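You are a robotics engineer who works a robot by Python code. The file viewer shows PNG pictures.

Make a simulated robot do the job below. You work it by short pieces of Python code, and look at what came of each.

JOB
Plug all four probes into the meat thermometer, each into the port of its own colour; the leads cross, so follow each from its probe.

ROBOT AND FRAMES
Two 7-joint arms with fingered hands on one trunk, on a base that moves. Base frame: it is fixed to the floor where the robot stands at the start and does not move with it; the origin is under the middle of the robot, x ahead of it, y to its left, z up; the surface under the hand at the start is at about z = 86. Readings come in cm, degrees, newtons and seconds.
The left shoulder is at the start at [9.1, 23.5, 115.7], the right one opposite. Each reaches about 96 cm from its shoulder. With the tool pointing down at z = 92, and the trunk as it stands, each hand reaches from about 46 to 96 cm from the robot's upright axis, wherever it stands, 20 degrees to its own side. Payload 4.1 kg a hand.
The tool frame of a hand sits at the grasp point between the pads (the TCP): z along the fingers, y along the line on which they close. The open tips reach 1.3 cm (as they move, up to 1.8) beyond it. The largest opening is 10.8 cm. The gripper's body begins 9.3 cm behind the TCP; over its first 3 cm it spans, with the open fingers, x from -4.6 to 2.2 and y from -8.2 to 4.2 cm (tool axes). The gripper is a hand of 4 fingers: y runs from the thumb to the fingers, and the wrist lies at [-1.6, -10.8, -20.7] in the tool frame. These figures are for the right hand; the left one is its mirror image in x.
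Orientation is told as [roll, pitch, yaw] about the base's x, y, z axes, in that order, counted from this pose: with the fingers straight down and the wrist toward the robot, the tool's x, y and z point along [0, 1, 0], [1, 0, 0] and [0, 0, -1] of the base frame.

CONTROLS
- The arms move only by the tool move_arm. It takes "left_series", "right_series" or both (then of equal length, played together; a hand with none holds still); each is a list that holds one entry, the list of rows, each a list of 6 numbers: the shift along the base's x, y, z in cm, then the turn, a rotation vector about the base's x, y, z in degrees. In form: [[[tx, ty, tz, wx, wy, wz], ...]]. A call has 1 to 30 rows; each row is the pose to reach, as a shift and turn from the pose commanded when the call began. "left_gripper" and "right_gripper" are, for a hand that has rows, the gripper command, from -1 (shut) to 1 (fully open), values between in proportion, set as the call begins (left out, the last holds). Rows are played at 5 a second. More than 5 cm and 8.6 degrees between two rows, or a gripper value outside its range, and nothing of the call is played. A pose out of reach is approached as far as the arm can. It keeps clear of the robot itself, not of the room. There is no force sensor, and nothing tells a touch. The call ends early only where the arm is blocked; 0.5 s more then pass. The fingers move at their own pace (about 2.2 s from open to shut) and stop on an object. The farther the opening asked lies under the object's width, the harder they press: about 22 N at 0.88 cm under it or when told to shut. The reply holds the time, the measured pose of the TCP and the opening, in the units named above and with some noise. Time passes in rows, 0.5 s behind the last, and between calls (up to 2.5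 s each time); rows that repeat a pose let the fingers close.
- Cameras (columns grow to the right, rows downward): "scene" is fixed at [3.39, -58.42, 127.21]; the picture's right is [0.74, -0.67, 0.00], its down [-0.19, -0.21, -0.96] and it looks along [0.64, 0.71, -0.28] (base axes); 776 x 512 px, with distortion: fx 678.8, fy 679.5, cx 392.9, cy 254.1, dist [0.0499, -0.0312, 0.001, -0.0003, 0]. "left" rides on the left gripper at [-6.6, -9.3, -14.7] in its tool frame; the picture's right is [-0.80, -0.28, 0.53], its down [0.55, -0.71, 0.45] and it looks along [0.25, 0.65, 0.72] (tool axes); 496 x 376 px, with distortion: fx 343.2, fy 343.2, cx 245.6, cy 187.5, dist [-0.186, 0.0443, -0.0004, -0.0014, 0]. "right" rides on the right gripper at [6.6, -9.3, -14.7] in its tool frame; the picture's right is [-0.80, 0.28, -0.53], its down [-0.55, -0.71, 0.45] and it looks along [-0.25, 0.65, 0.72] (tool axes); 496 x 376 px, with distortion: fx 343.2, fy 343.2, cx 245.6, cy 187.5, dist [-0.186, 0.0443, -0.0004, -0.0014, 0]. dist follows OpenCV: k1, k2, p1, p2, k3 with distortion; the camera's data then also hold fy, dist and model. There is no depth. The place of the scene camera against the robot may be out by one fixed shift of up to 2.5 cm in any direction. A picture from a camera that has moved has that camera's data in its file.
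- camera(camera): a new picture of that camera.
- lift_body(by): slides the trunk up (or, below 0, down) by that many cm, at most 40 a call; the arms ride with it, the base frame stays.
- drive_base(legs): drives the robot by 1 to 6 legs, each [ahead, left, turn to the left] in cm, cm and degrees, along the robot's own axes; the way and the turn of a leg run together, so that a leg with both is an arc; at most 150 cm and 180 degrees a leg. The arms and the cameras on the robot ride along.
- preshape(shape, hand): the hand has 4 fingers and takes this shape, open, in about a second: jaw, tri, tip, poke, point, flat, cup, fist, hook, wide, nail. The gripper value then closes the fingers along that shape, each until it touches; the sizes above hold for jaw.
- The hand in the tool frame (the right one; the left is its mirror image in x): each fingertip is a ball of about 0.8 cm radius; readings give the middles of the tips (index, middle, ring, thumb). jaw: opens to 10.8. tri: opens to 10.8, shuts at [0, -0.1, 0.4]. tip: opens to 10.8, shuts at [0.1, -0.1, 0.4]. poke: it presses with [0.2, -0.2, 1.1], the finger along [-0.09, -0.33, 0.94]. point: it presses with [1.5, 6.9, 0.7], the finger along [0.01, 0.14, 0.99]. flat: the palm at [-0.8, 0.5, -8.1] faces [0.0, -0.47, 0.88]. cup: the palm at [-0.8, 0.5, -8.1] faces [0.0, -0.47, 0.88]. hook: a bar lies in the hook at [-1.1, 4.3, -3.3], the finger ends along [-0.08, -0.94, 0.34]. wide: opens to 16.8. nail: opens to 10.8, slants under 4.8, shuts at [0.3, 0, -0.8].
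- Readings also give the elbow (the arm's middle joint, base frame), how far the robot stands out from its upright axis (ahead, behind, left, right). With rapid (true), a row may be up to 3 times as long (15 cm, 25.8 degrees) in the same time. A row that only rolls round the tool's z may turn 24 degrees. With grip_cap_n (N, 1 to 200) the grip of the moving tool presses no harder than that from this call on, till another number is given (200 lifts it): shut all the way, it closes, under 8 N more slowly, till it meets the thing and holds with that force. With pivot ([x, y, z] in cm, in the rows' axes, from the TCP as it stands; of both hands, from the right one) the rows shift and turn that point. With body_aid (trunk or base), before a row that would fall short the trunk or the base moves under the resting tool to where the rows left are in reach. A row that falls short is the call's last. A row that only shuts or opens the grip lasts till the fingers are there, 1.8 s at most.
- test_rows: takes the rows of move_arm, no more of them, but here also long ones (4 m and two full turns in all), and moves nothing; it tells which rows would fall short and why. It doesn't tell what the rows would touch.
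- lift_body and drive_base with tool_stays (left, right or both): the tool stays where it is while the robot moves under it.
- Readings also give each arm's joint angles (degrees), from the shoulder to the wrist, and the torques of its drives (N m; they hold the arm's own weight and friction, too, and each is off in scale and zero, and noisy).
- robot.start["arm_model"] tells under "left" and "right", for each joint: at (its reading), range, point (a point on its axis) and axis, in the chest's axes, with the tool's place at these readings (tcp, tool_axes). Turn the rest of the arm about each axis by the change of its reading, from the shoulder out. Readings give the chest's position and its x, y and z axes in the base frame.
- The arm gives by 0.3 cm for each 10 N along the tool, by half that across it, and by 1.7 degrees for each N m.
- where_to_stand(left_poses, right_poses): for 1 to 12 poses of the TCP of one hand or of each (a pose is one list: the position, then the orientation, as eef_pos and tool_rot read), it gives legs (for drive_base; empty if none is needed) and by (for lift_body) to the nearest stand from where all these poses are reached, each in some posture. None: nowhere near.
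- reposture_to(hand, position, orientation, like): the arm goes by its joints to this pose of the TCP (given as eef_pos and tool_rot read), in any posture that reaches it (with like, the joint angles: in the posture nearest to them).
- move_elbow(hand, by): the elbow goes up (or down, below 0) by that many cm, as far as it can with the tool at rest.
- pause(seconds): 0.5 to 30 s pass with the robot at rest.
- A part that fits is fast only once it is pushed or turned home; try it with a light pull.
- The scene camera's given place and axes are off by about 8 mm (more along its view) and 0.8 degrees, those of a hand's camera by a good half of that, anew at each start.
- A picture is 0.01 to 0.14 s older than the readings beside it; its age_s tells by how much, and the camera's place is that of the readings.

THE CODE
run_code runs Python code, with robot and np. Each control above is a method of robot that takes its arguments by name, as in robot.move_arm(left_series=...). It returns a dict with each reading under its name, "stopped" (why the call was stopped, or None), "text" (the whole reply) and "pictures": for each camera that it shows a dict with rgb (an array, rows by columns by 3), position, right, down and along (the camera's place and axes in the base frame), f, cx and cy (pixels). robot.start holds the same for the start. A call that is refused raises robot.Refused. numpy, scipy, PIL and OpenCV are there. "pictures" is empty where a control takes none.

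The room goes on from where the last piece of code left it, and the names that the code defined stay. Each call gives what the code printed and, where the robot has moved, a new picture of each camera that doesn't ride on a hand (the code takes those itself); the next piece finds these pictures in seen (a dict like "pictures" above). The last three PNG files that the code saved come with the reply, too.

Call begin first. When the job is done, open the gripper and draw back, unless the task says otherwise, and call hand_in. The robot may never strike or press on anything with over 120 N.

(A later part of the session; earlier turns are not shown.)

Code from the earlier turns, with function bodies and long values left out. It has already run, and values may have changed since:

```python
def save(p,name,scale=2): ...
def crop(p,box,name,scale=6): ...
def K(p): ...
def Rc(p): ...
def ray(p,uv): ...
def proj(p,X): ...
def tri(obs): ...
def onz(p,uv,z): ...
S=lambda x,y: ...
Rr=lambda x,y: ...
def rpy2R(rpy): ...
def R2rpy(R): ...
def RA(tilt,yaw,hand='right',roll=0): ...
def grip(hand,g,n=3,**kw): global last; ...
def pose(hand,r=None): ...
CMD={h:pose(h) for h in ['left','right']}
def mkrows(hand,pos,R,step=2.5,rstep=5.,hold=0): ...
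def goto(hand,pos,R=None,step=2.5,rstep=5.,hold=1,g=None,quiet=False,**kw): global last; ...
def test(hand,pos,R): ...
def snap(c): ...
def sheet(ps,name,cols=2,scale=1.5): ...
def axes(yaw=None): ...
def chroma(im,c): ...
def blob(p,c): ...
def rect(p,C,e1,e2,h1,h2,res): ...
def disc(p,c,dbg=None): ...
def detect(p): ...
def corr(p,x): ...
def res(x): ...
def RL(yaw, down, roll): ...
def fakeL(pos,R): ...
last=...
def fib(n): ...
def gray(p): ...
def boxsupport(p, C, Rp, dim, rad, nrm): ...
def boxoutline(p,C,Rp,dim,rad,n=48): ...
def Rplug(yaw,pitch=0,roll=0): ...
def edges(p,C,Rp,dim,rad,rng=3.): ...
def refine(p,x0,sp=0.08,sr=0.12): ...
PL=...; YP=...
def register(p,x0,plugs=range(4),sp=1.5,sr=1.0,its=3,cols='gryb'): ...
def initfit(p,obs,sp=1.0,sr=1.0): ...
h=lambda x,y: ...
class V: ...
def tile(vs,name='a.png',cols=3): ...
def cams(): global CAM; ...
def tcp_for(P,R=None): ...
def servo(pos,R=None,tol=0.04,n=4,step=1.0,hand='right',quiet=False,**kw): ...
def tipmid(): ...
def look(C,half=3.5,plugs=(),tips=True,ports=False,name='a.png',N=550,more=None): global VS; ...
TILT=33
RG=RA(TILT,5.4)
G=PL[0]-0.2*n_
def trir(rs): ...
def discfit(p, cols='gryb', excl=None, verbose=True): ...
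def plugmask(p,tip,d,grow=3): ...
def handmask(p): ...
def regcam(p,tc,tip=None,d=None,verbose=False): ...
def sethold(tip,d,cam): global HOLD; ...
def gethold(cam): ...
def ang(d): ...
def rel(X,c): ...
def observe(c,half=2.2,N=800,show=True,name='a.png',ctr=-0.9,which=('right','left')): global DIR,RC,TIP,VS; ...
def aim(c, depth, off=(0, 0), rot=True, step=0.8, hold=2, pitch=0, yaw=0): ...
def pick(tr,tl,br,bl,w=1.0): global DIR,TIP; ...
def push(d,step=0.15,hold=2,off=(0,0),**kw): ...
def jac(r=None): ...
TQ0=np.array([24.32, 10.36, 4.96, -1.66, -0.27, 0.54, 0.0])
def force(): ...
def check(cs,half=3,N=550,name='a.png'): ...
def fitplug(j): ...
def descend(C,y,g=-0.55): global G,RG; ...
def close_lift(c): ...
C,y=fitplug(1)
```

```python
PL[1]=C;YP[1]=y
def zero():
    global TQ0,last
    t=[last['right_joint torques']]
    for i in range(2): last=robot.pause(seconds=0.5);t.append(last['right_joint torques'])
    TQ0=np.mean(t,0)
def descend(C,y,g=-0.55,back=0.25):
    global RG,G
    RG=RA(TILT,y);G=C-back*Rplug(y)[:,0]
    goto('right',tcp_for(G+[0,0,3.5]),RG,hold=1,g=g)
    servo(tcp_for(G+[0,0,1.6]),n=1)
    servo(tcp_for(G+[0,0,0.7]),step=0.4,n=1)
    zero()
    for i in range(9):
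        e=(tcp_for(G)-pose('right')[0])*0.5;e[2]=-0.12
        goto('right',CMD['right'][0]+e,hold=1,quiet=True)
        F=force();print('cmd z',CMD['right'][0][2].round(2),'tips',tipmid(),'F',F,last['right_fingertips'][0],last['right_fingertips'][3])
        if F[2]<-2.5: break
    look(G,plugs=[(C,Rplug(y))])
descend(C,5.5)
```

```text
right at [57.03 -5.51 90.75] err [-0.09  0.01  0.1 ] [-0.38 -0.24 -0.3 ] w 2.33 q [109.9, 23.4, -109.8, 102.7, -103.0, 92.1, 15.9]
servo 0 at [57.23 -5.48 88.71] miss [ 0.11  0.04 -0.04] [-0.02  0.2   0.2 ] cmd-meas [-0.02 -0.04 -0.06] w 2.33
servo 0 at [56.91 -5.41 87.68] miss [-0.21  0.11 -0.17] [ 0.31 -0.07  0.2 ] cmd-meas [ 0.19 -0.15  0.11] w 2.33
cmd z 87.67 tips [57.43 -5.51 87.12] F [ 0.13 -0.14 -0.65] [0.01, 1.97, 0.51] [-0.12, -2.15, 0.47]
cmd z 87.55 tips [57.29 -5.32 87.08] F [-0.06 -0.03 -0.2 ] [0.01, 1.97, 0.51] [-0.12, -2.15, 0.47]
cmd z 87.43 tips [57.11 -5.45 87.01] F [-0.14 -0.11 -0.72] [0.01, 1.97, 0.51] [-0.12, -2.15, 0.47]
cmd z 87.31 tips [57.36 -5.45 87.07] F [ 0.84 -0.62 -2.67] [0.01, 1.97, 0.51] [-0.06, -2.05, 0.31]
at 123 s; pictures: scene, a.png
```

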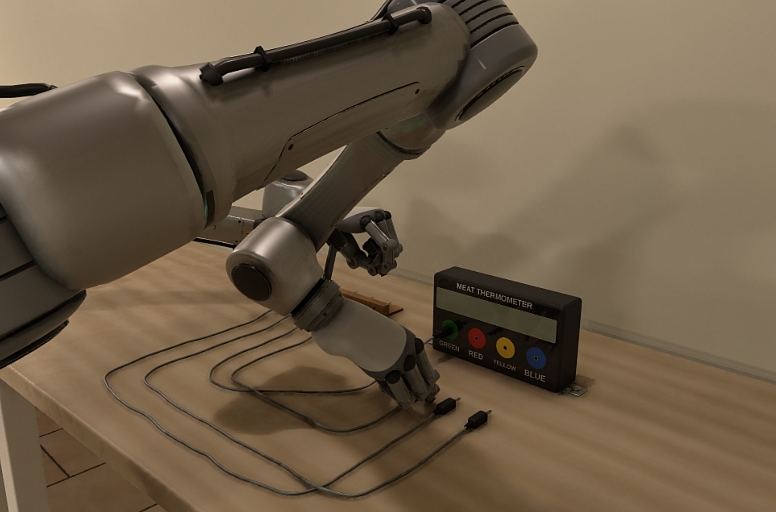

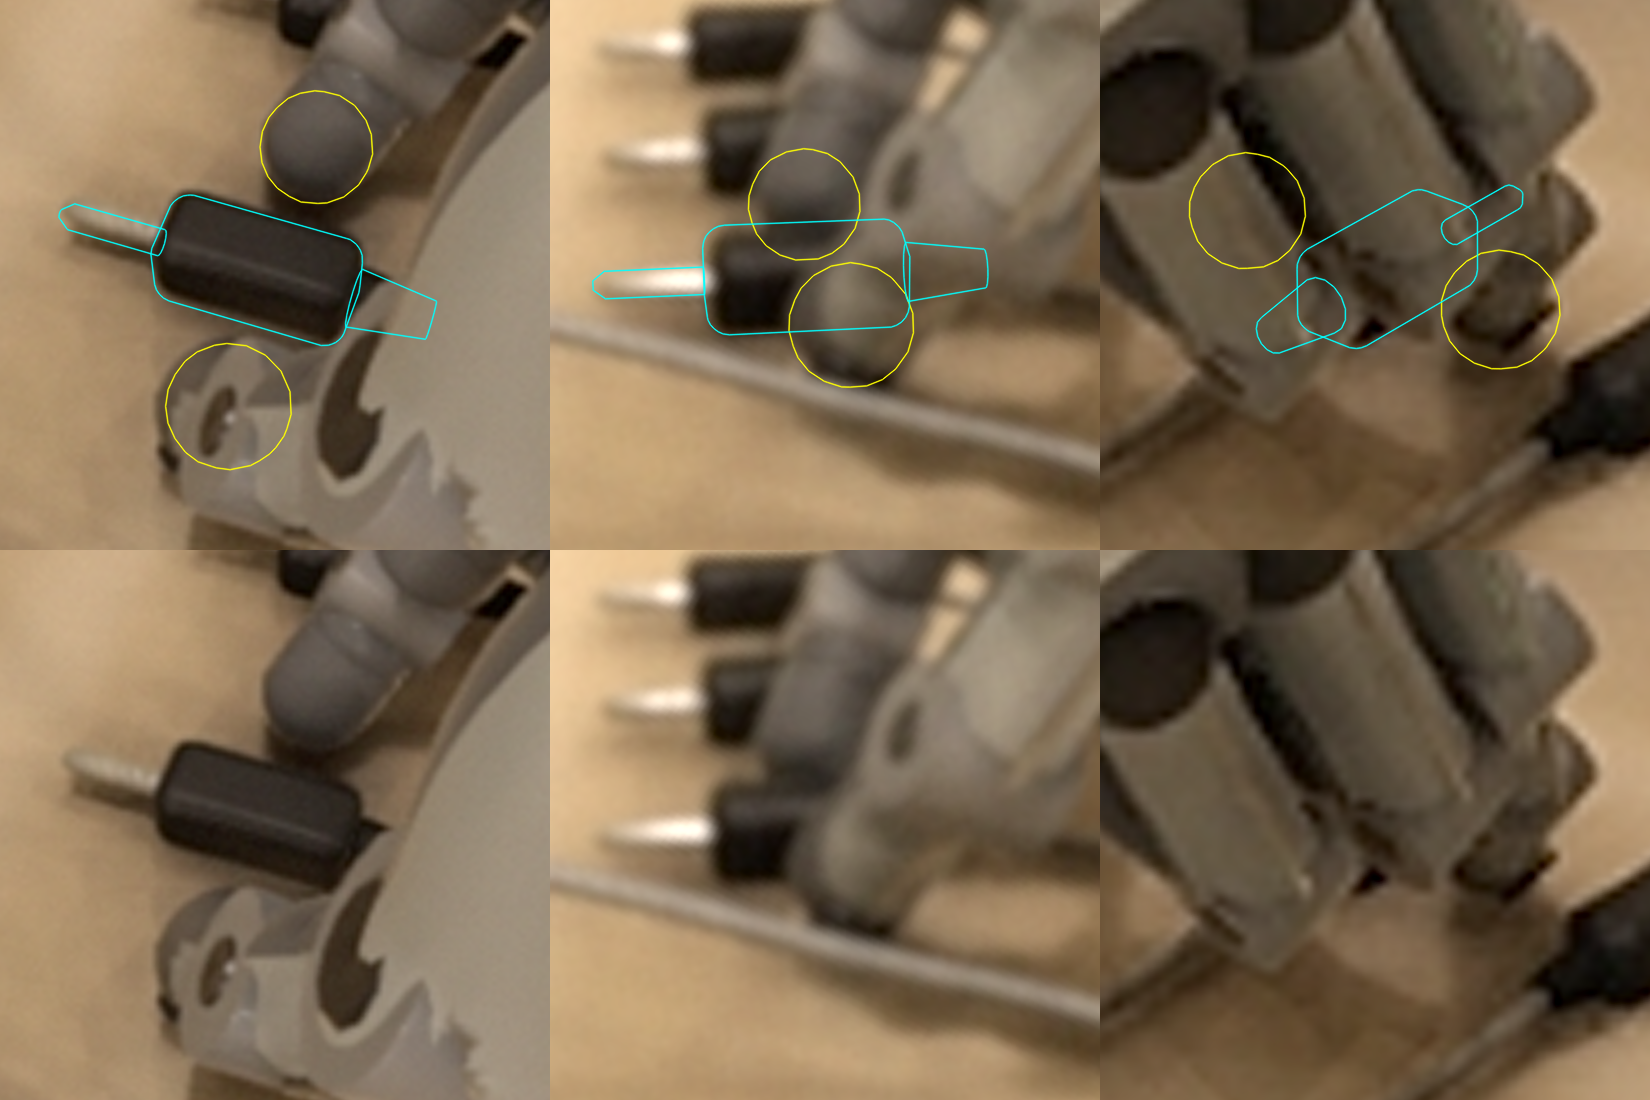

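```python
goto('right',CMD['right'][0]+[0,0,-0.06],hold=1);print(force())
r=grip('right',-1,4,grip_cap_n=6);print(r['right_gripper_width'],r['right_fingertips'],r['right_eef_pos'],force())
look(G,plugs=[(C,Rplug(y))],name='b.png',half=3,N=450)
goto('right',CMD['right'][0]+[0.1,0.0,0.9],step=0.3,hold=1);print(last['right_fingertips'])
look(G+[0,0,0.7],half=3,N=450)
```

```text
right at [57.12 -5.53 87.47] err [-0.17  0.06  0.22] [ 0.02 -0.2   0.2 ] w 2.32 q [106.6, 21.7, -111.2, 101.4, -106.0, 90.4, 17.7]
[-0.56 -0.7  -5.94]
0.53 [[0.05, 1.02, 0.39], [-0.97, -0.32, -6.07], [-2.71, -0.6, -6.84], [0.0, -1.4, 0.47]] [57.12, -5.56, 87.45] [-0.01 -1.46 -4.09]
right at [57.38 -5.63 88.25] err [-0.01 -0.04  0.1 ] [-0.1  -0.01  0.1 ] w 0.59 q [107.3, 22.3, -110.9, 101.5, -105.4, 90.7, 16.8]
[[0.07, 1.15, 0.49], [-0.85, -0.38, -5.82], [-2.7, -0.55, -6.72], [-0.09, -1.25, 0.27]]
at 127 s; pictures: scene, b.png, a.png
```

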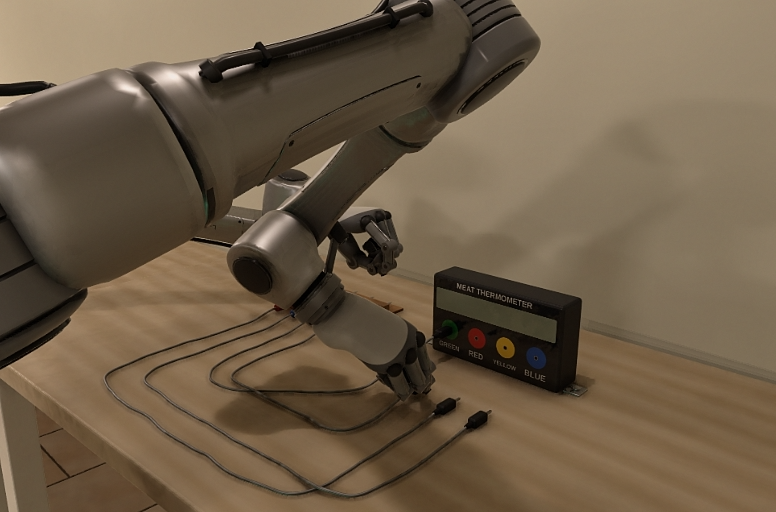

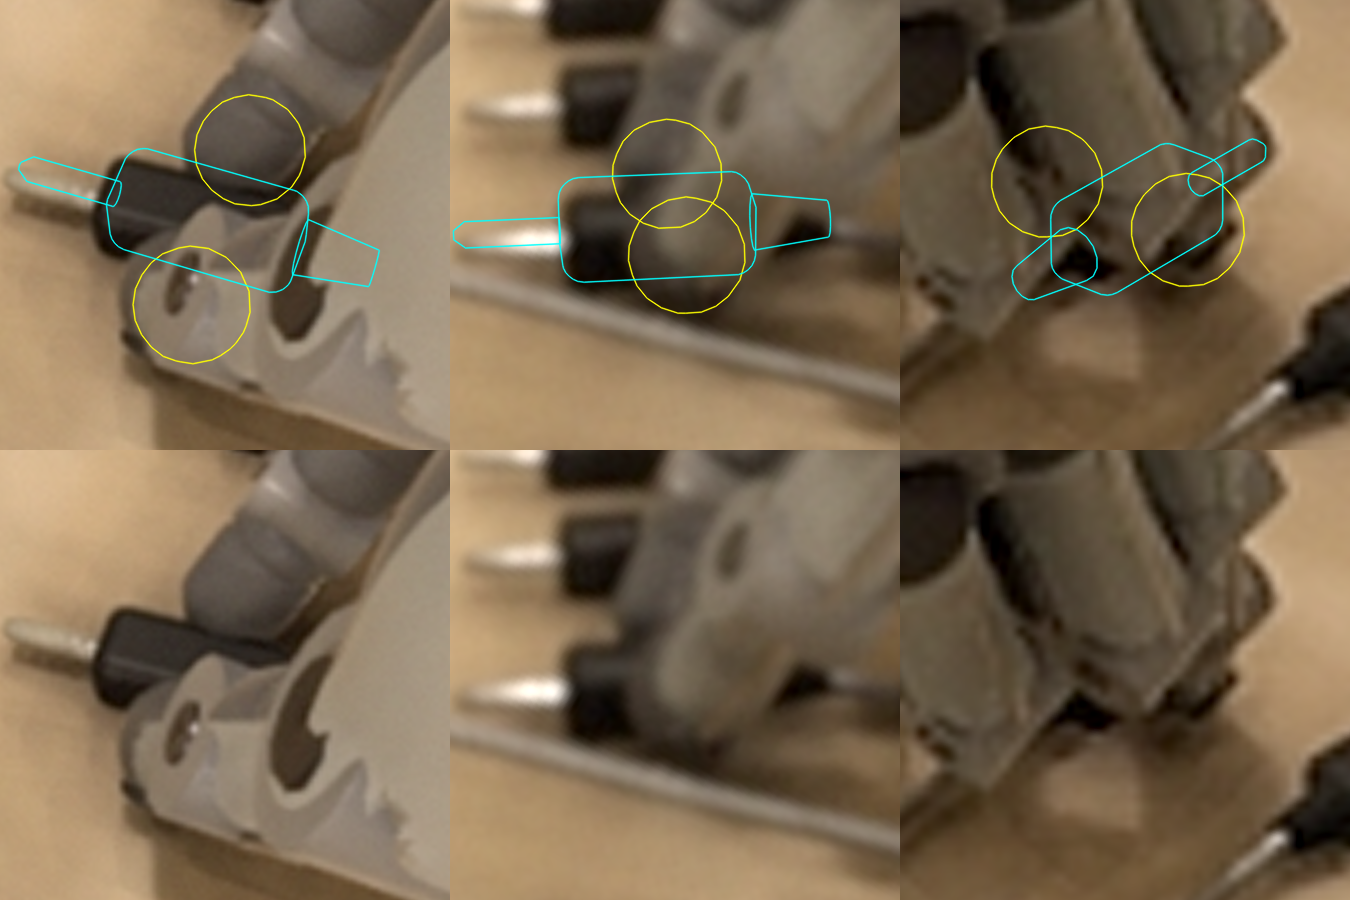

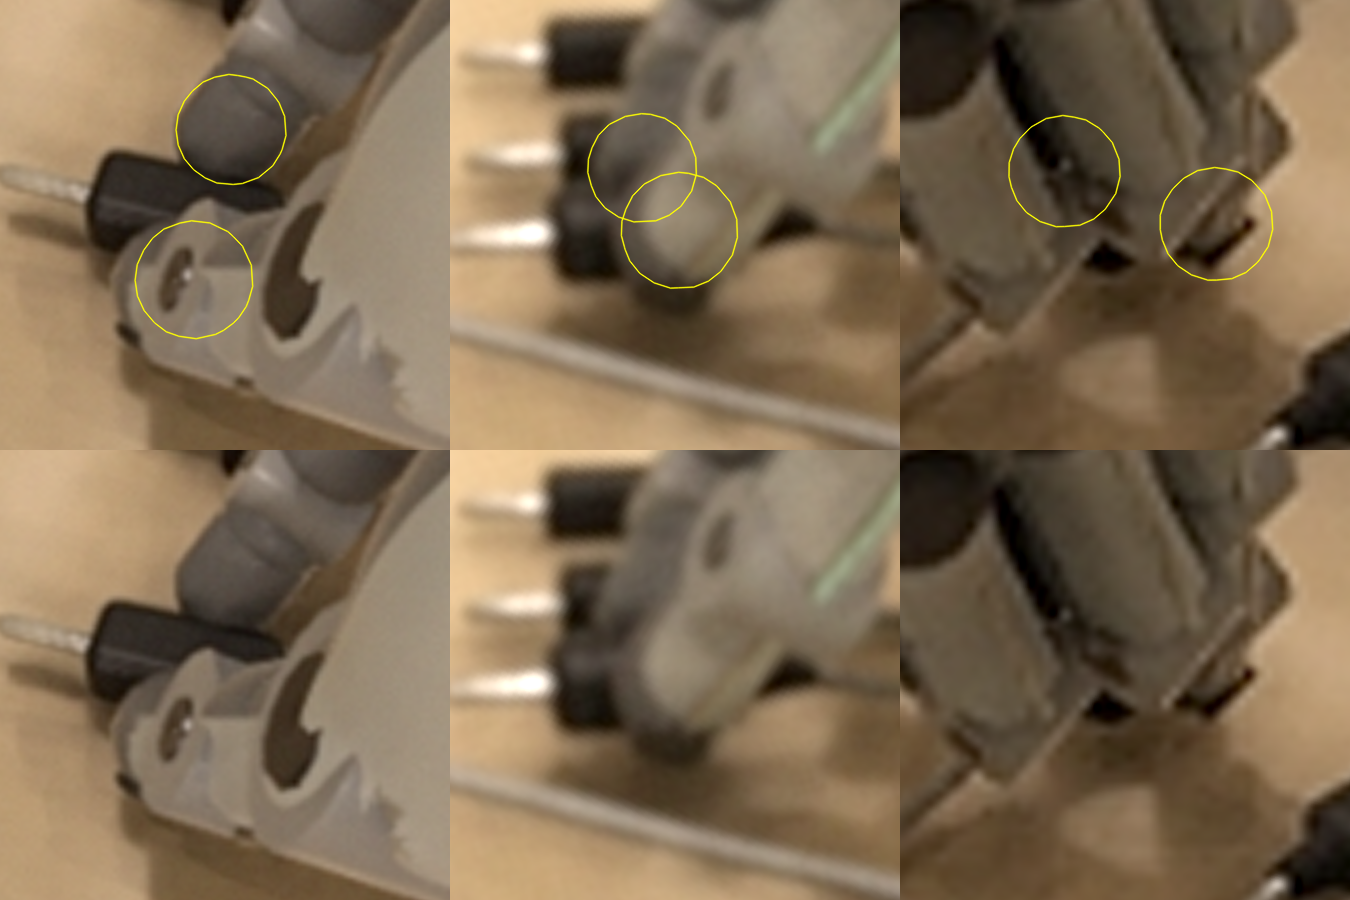

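```python
for cap in (11,17):
    r=grip('right',-1,3,grip_cap_n=cap);print(r['right_gripper_width'],r['right_fingertips'])
look(G+[0,0,0.7],half=3,N=450)
```

```text
0.25 [[0.14, 0.95, 0.45], [-0.85, -0.29, -6.14], [-2.72, -0.51, -6.98], [0.0, -1.23, 0.43]]
0.27 [[0.14, 0.95, 0.45], [-0.93, -0.32, -6.29], [-2.7, -0.48, -7.09], [0.0, -1.23, 0.43]]
at 129 s; pictures: scene, a.png
```

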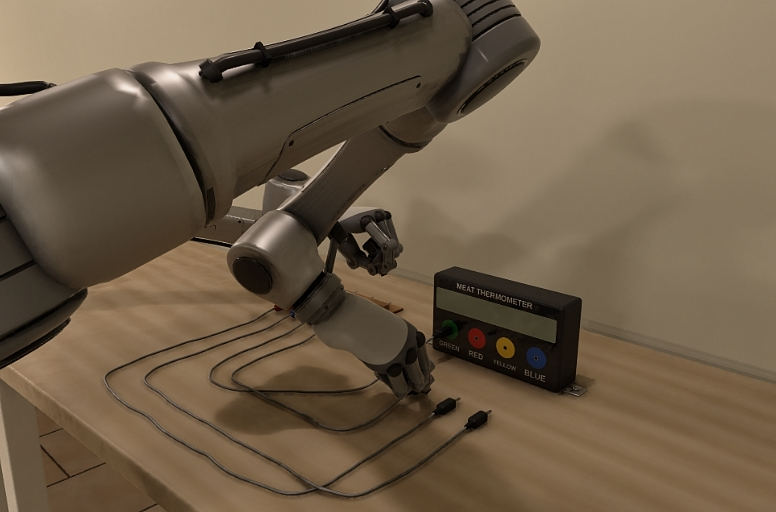

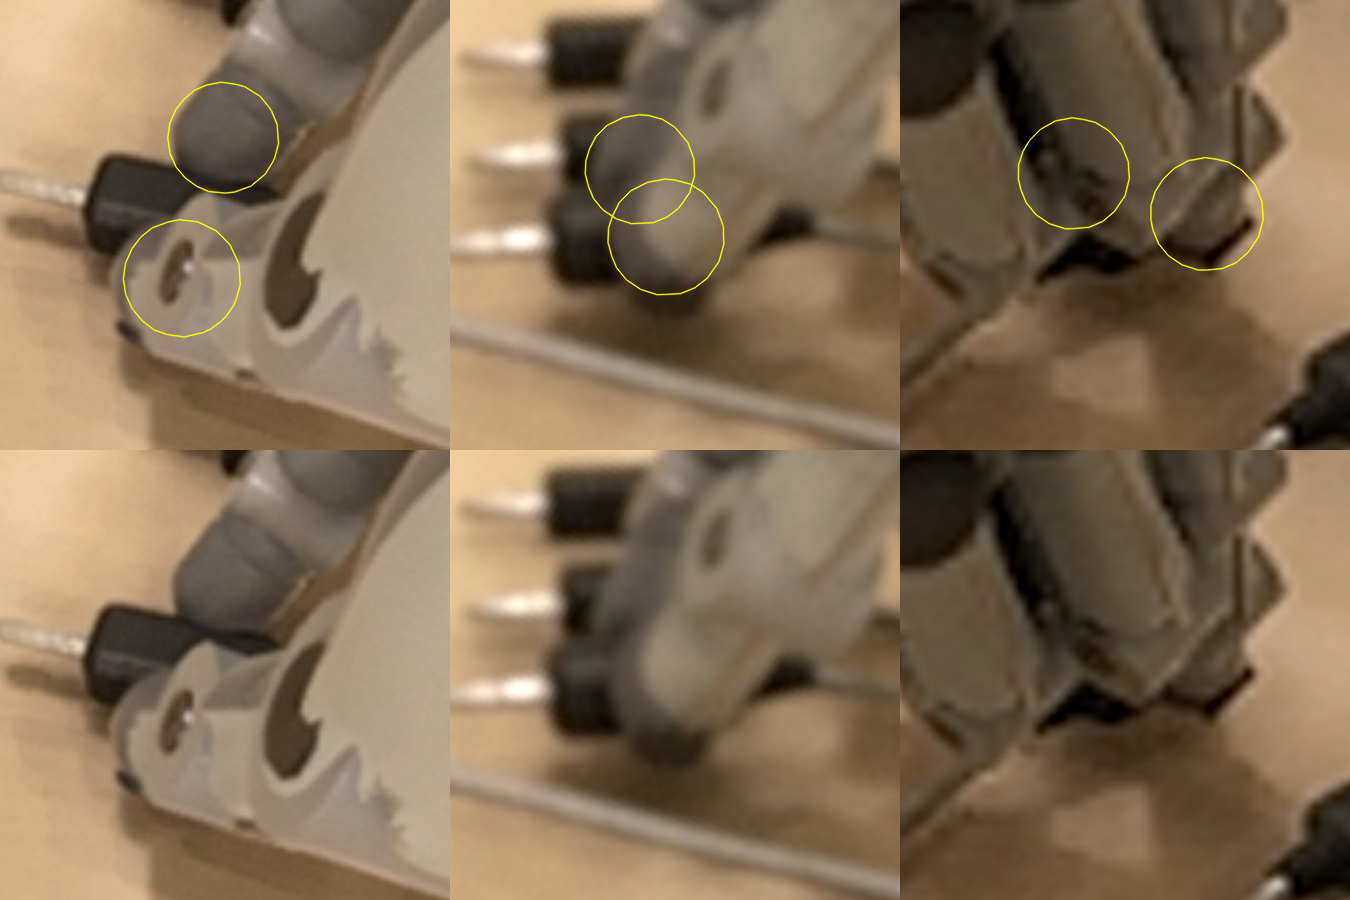

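```python
goto('right',CMD['right'][0]+[0.8,0.0,2.4],step=0.6,hold=1)
observe('y',show=False)
aim('y',-3.0,rot=False,step=0.8)
observe('y',half=2.5,N=700)
```

```text
right at [58.03 -5.5  90.44] err [-0.16  0.09 -0.11] [-0.09 -0.11  0.2 ] w 0.38 q [109.7, 23.6, -110.5, 101.3, -103.6, 90.5, 14.6]
right {'g': [-1.83, -0.59], 'r': [-0.96, -0.64], 'y': [-0.73, -0.51], 'b': [-0.47, -0.46]}
left {'r': [0.25, 0.29], 'y': [0.39, 0.42]}
tip rel port (in,left,up) [-8.69  4.83 -0.33] yaw,pitch [10.5 -0.7]
right at [64.36 -9.85 90.73] err [ 0.05  0.02 -0.14] [-0.09 -0.11  0.2 ] w 0.38 q [108.3, 29.5, -112.9, 95.7, -107.1, 85.6, 4.9]
right {'r': [-2.68, -0.91], 'y': [-2.32, -0.97], 'b': [-2.16, -1.04]}
left {'r': [0.2, 0.18], 'y': [0.32, 0.27]}
tip rel port (in,left,up) [-2.89  0.01 -0.03] yaw,pitch [10.4 -0.8]
at 133 s; pictures: scene, a.png
```

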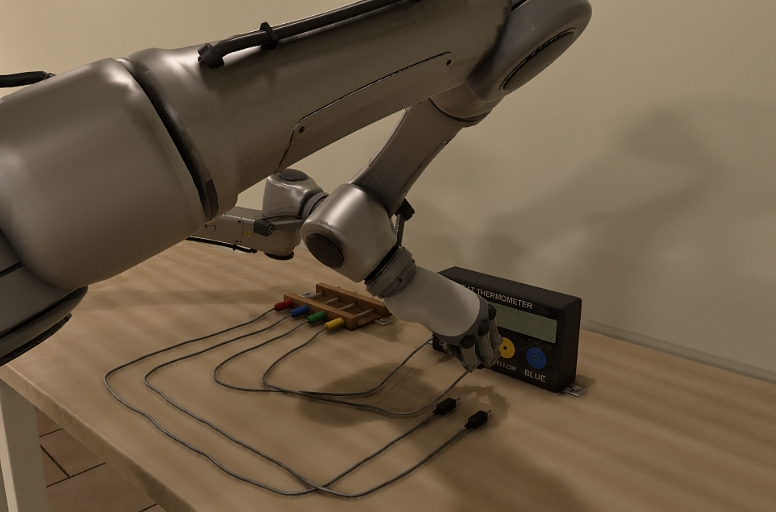

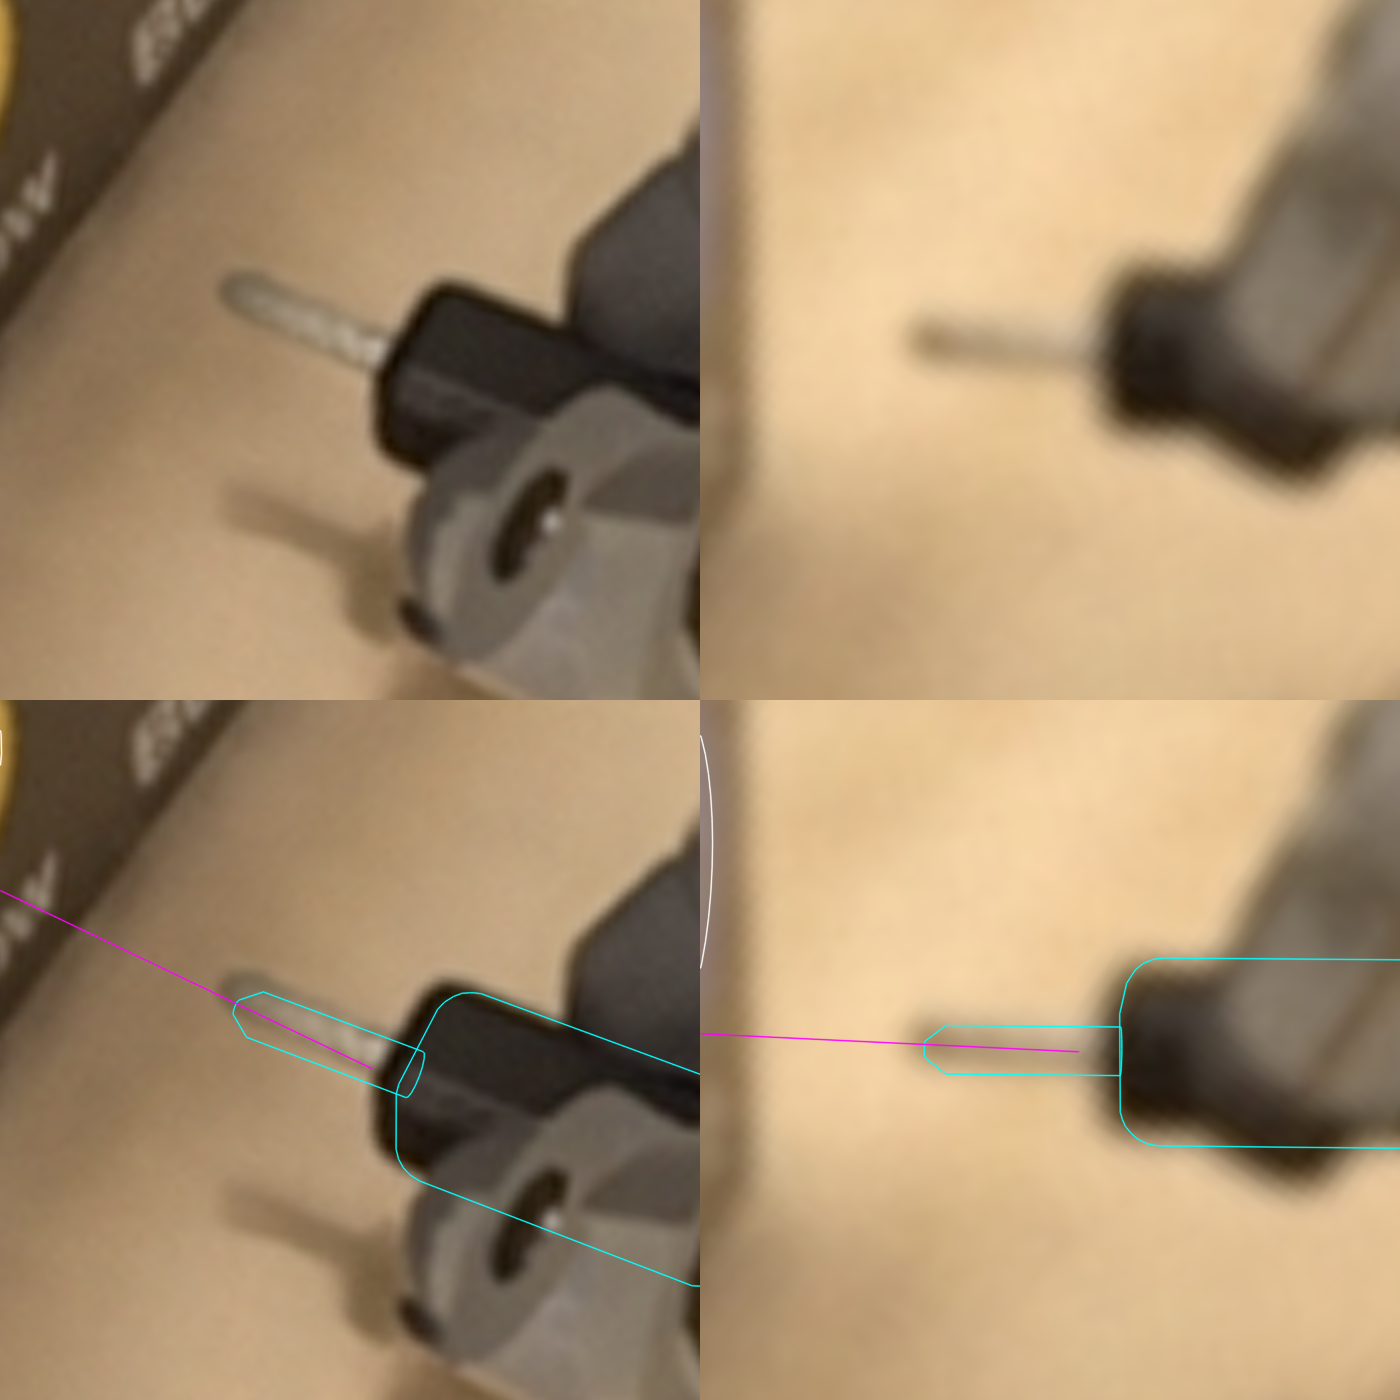

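```python
pick((222,284),(212,337),(396,358),(408,347),0.85)
aim('y',-1.5,step=0.5)
observe('y',half=2.0,N=600,name='b.png')
aim('y',-0.6,step=0.3,rot=False)
observe('y',half=1.8,N=700,ctr=-0.5)
```

```text
picked [67.45 -9.08 90.29] [0.03, 0.03] [0.04, 0.04] len 1.4 ang [8.8 1.3] change [ 0.14 -0.07  0.07]
right at [65.53 -9.23 90.72] err [ 0.02  0.25 -0.17] [-0.07 -0.05 -0.13] w 0.38 q [107.4, 27.9, -112.2, 90.2, -104.3, 87.0, 3.1]
right {'r': [-2.81, -1.67], 'y': [-2.39, -1.96], 'b': [-2.11, -1.92]}
left {'r': [0.28, 0.48], 'y': [0.45, 0.52]}
tip rel port (in,left,up) [-1.44 -0.04 -0.09] yaw,pitch [5.1 0.1]
right at [66.35 -9.22 90.87] err [ 0.    0.14 -0.11] [-0.07 -0.05 -0.13] w 0.38 q [107.2, 27.7, -112.1, 88.5, -104.3, 86.7, 1.8]
right {'r': [-1.61, -0.11], 'y': [-0.92, -1.19], 'b': [-0.6, -1.5]}
left {'r': [0.55, 0.81], 'y': [0.5, 0.62]}
tip rel port (in,left,up) [-0.62 -0.   -0.04] yaw,pitch [5.2 0.3]
at 136 s; pictures: scene, b.png, a.png
```

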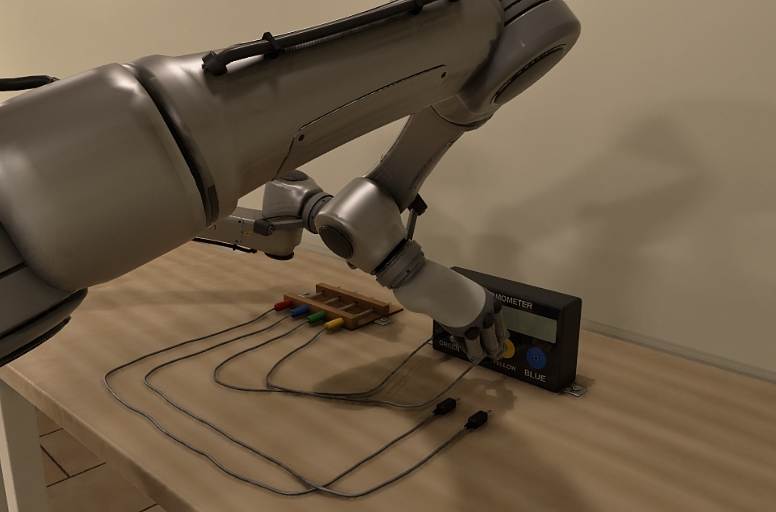

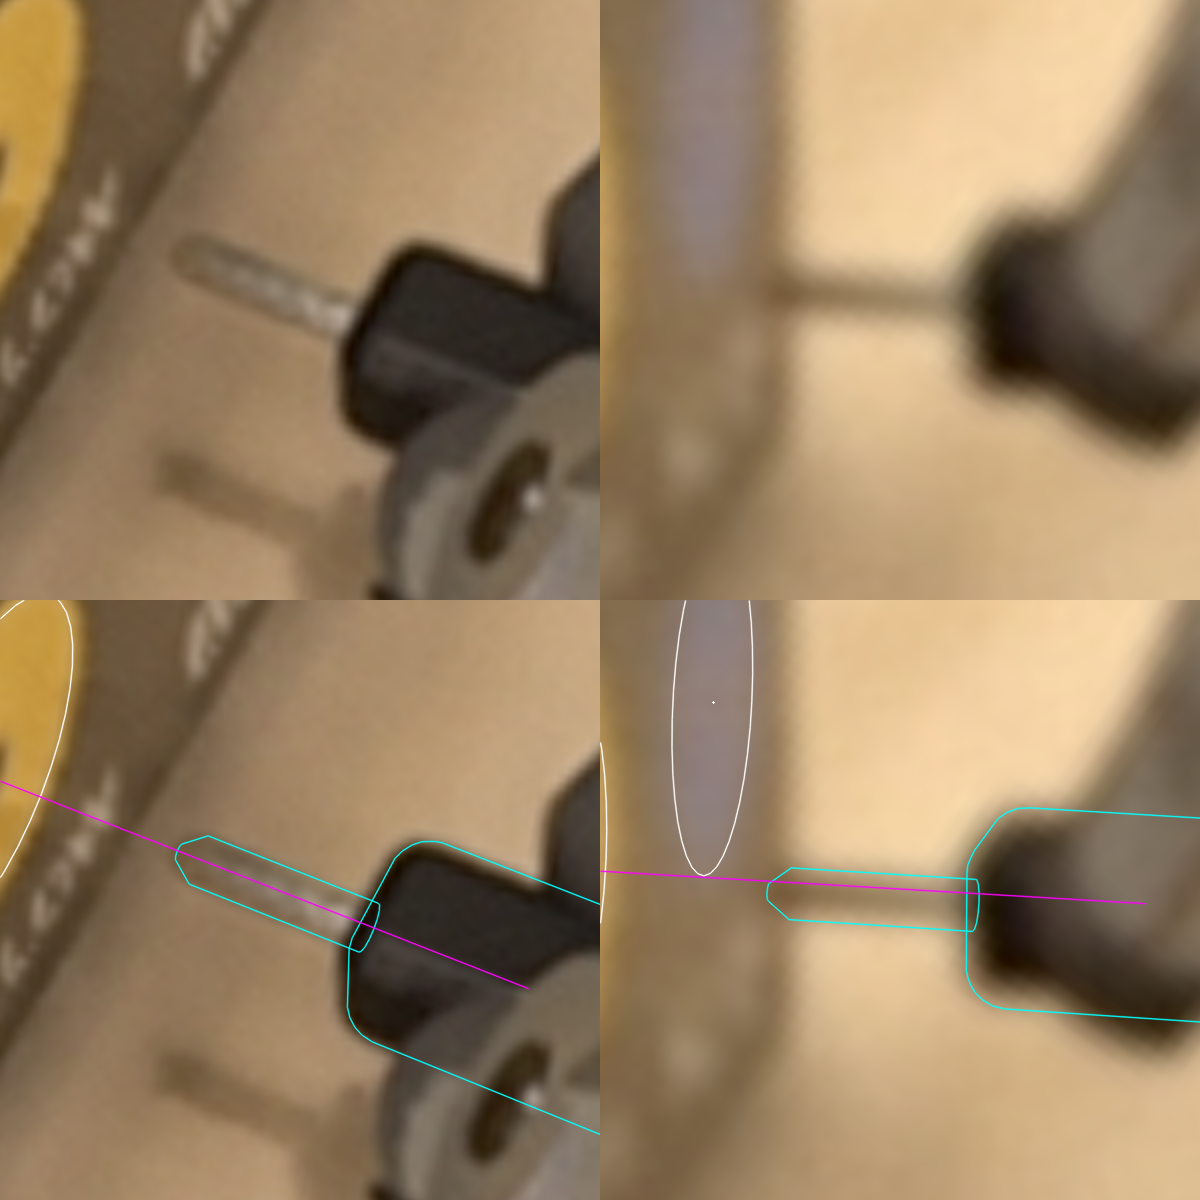

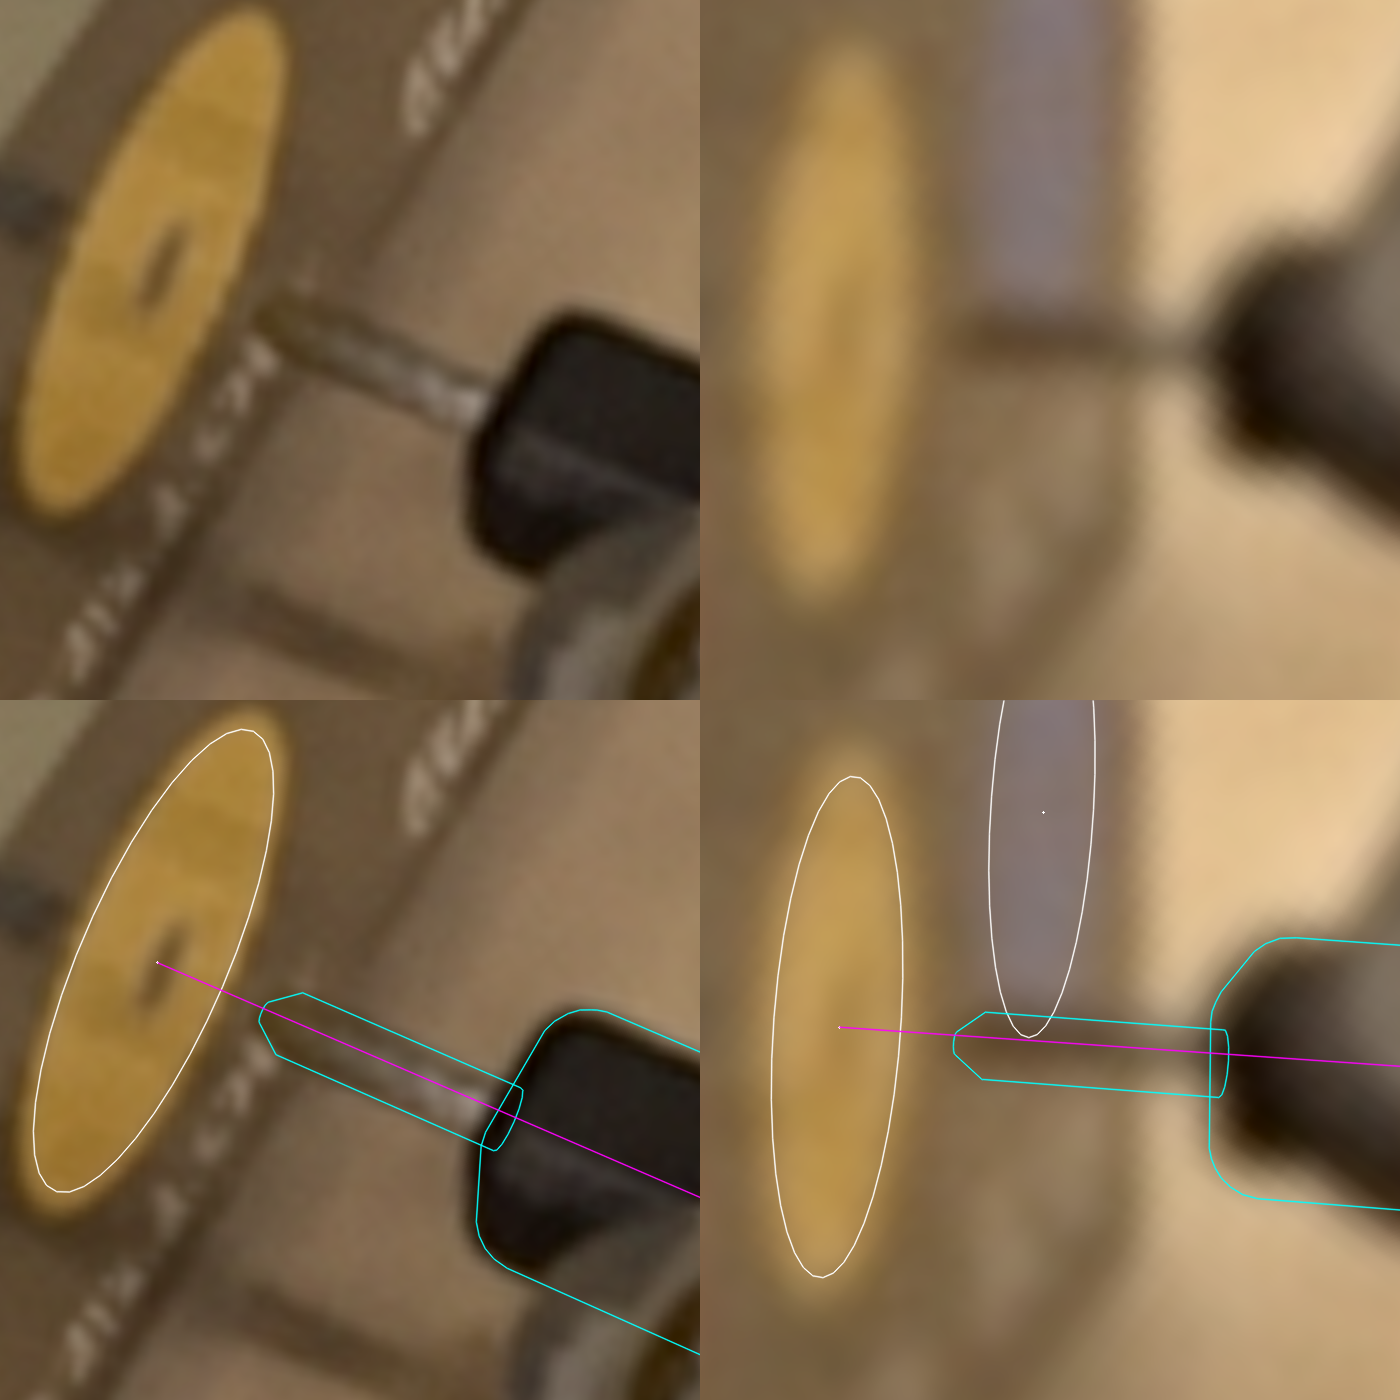

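```python
pick((255,314),(252,339),(505,420),(520,351),0.5)
def mouth(c):
    aim(c,-0.3,step=0.2)
    observe(c,show=False);zero()
    for i in range(5):
        aim(c,-0.08,rot=False,step=0.2)
        observe(c,half=1.8,N=500,ctr=-0.5,name='b.png')
        if np.hypot(*rel(TIP,c)[1:])<0.055: break
    print(force())
    if np.hypot(*rel(TIP,c)[1:])<0.08:
        aim(c,0.4,rot=False,step=0.15)
        observe(c,half=1.8,N=600,ctr=-0.9)
        print(force(),last['right_fingertips'])
mouth('y')
```

```text
picked [69.57 -8.76 90.25] [0.009, 0.009] [0.002, 0.002] len 1.43 ang [ 5.  -1.6] change [0.01 0.05 0.04]
right at [66.59 -9.28 90.75] err [-0.06  0.11 -0.21] [-0.   -0.21  0.2 ] w 0.38 q [107.3, 27.7, -112.3, 88.7, -105.1, 86.4, 2.0]
right {'r': [-0.42, -0.53], 'y': [0.02, -1.47], 'b': [-0.06, -1.47]}
left {'r': [0.52, 0.73], 'y': [0.57, 0.52]}
tip rel port (in,left,up) [-0.37  0.03  0.08] yaw,pitch [5.5 0.1]
right at [66.89 -9.2  90.92] err [-0.06  0.19  0.05] [-0.2  -0.32  0.2 ] w 0.38 q [107.2, 27.6, -112.3, 88.0, -105.1, 86.3, 1.5]
right {'r': [-1.72, 0.13], 'y': [-1.12, -0.48], 'b': [-0.9, -0.46]}
left {'r': [0.66, 0.89], 'y': [0.7, 0.6]}
tip rel port (in,left,up) [-0.05  0.05  0.09] yaw,pitch [ 5.5 -0.1]
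right at [66.89 -9.19 90.84] err [-0.03  0.26  0.06] [-0.2  -0.22  0.1 ] w 0.38 q [107.1, 27.6, -112.3, 88.1, -105.1, 86.2, 1.6]
right {'r': [-2.94, -1.97], 'y': [-2.48, -2.07], 'b': [-2.3, -2.18]}
left {'r': [0.62, 0.89], 'y': [0.61, 0.5]}
tip rel port (in,left,up) [-0.07 -0.01  0.01] yaw,pitch [ 5.5 -0.1]
[ 0.09 -0.   -0.17]
right at [67.24 -9.31 90.89] err [-0.14  0.09  0.12] [-0.21 -0.12  0.3 ] w 0.39 q [107.0, 27.7, -112.3, 87.4, -105.2, 86.0, 0.8]
right {'r': [-1.04, 0.0], 'y': [-0.79, 0.12], 'b': [-0.32, -0.58]}
left {'g': [-0.03, -0.25], 'r': [0.47, 0.34], 'y': [0.95, 0.8]}
tip rel port (in,left,up) [ 0.29 -0.25  0.07] yaw,pitch [ 5.5 -0.1]
[ 2.17 -0.71 -0.09] [[0.17, 0.87, 0.54], [-0.9, -0.23, -6.3], [-2.7, -0.48, -7.09], [0.0, -1.23, 0.43]]
at 143 s; pictures: scene, b.png, a.png
```

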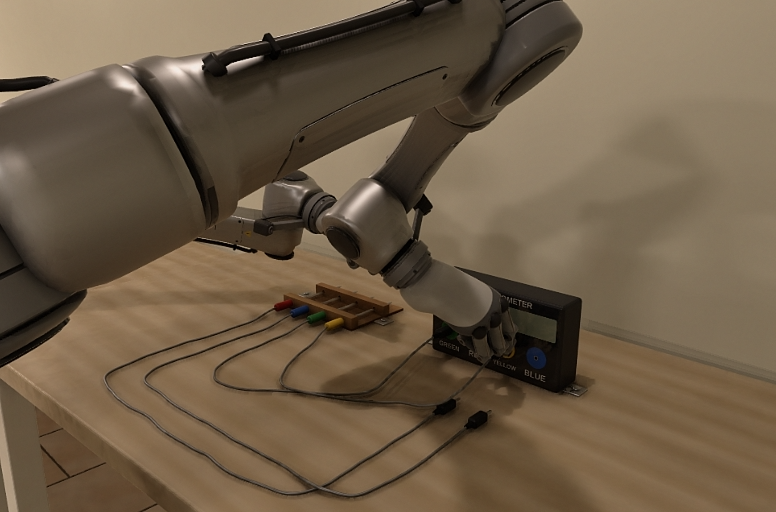

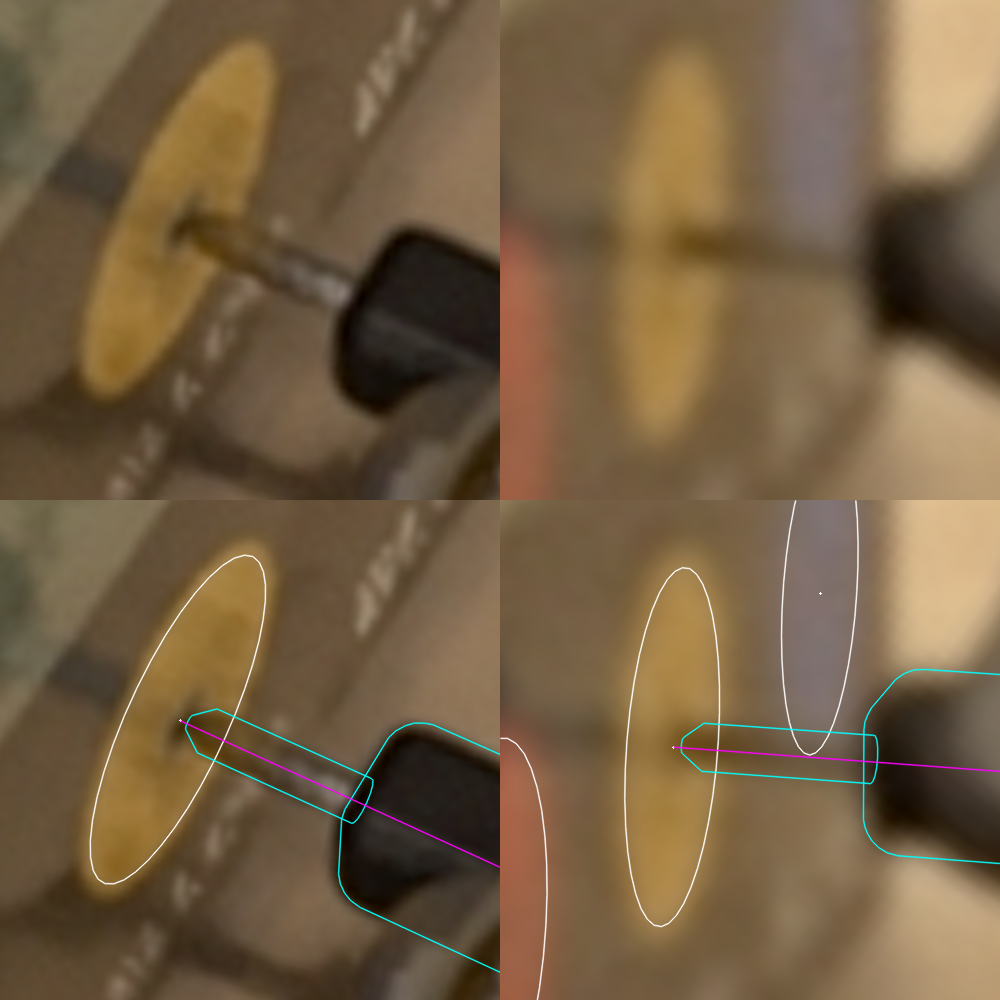

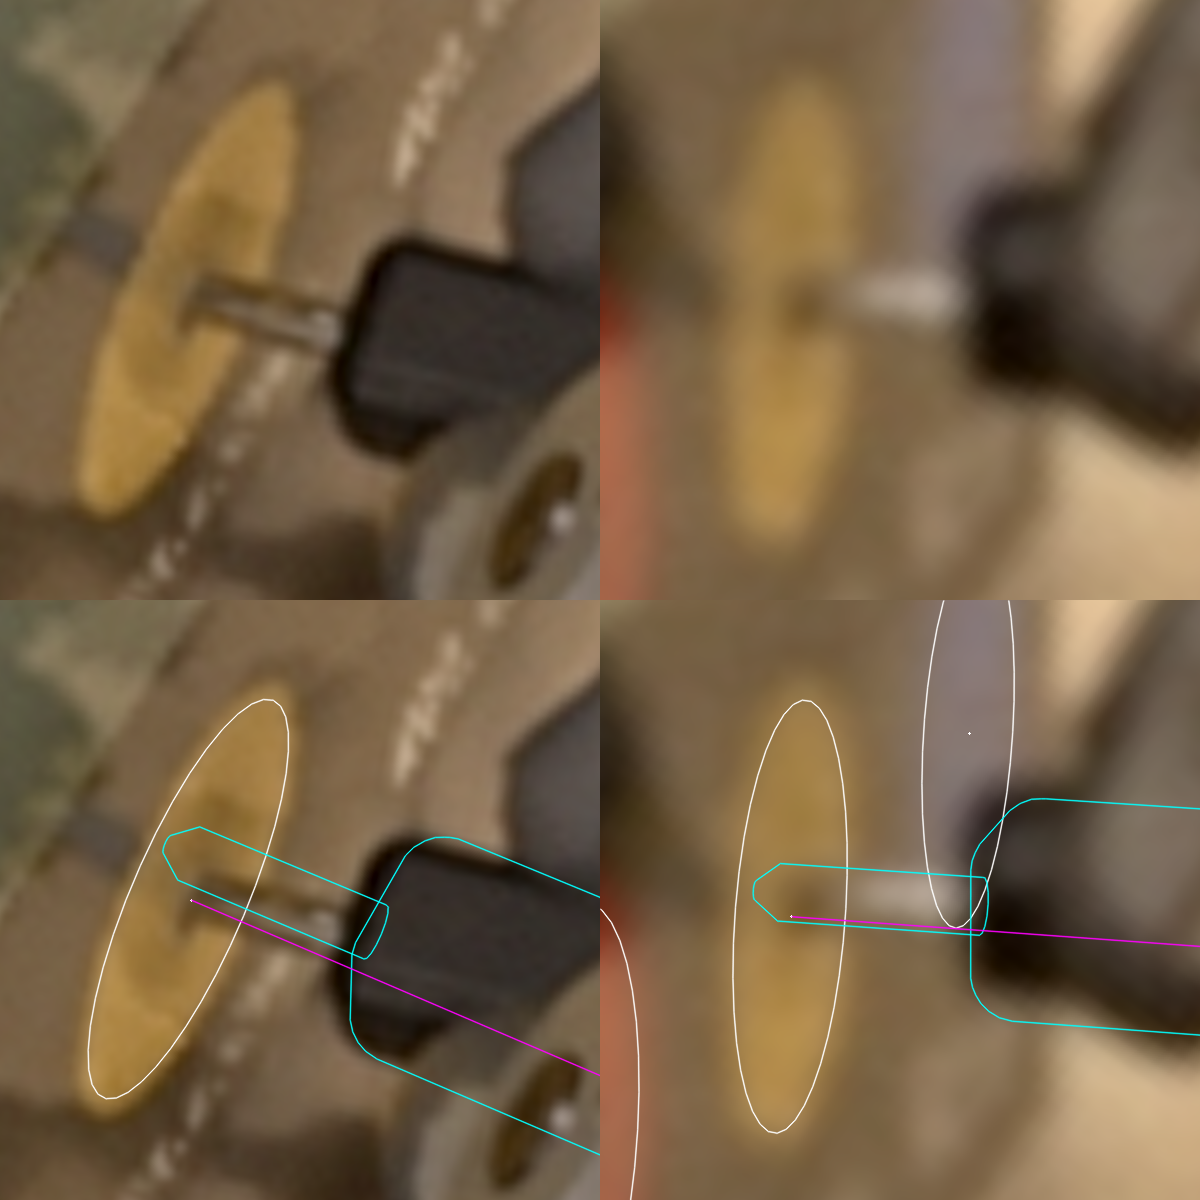

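```python
a,e1=trir([VS['right'].ray(203,295),VS['left'].ray(200,310)]);b,e2=trir([VS['right'].ray(362,340),VS['left'].ray(380,292)])
print(rel(a,'y'),e1,rel(b,'y'),e2,ang(a-b))
push(0.0,off=(0.22,-0.08));print(force())
observe('y',half=2.2,N=700,ctr=-1.4)
```

```text
[-0.05 -0.05  0.03] [0.007, 0.007] [-1.12 -0.09  0.21] [0.021, 0.021] (np.float64(7.921472623932176), np.float64(-9.570288176553769))
right at [67.37 -9.16 90.74] err [0.01 0.02 0.05] [-0.31 -0.12  0.  ] w 0.49 q [106.9, 27.1, -112.2, 86.8, -105.0, 86.2, 0.9]
   tq [24.15, 8.2, 5.27, -1.43, -0.07, 0.45, -0.09] tips [0.04, 0.98, 0.49] [0.0, -1.23, 0.43]
[-0.37  0.57 -0.75]
right {'r': [-0.22, -1.52], 'y': [0.1, -1.91], 'b': [0.11, -1.73]}
left {'g': [-0.05, -0.45], 'r': [0.52, 0.12], 'y': [0.53, -0.24]}
tip rel port (in,left,up) [ 0.39  0.11 -0.08] yaw,pitch [ 5.4 -0. ]
at 144 s; pictures: scene, a.png
```

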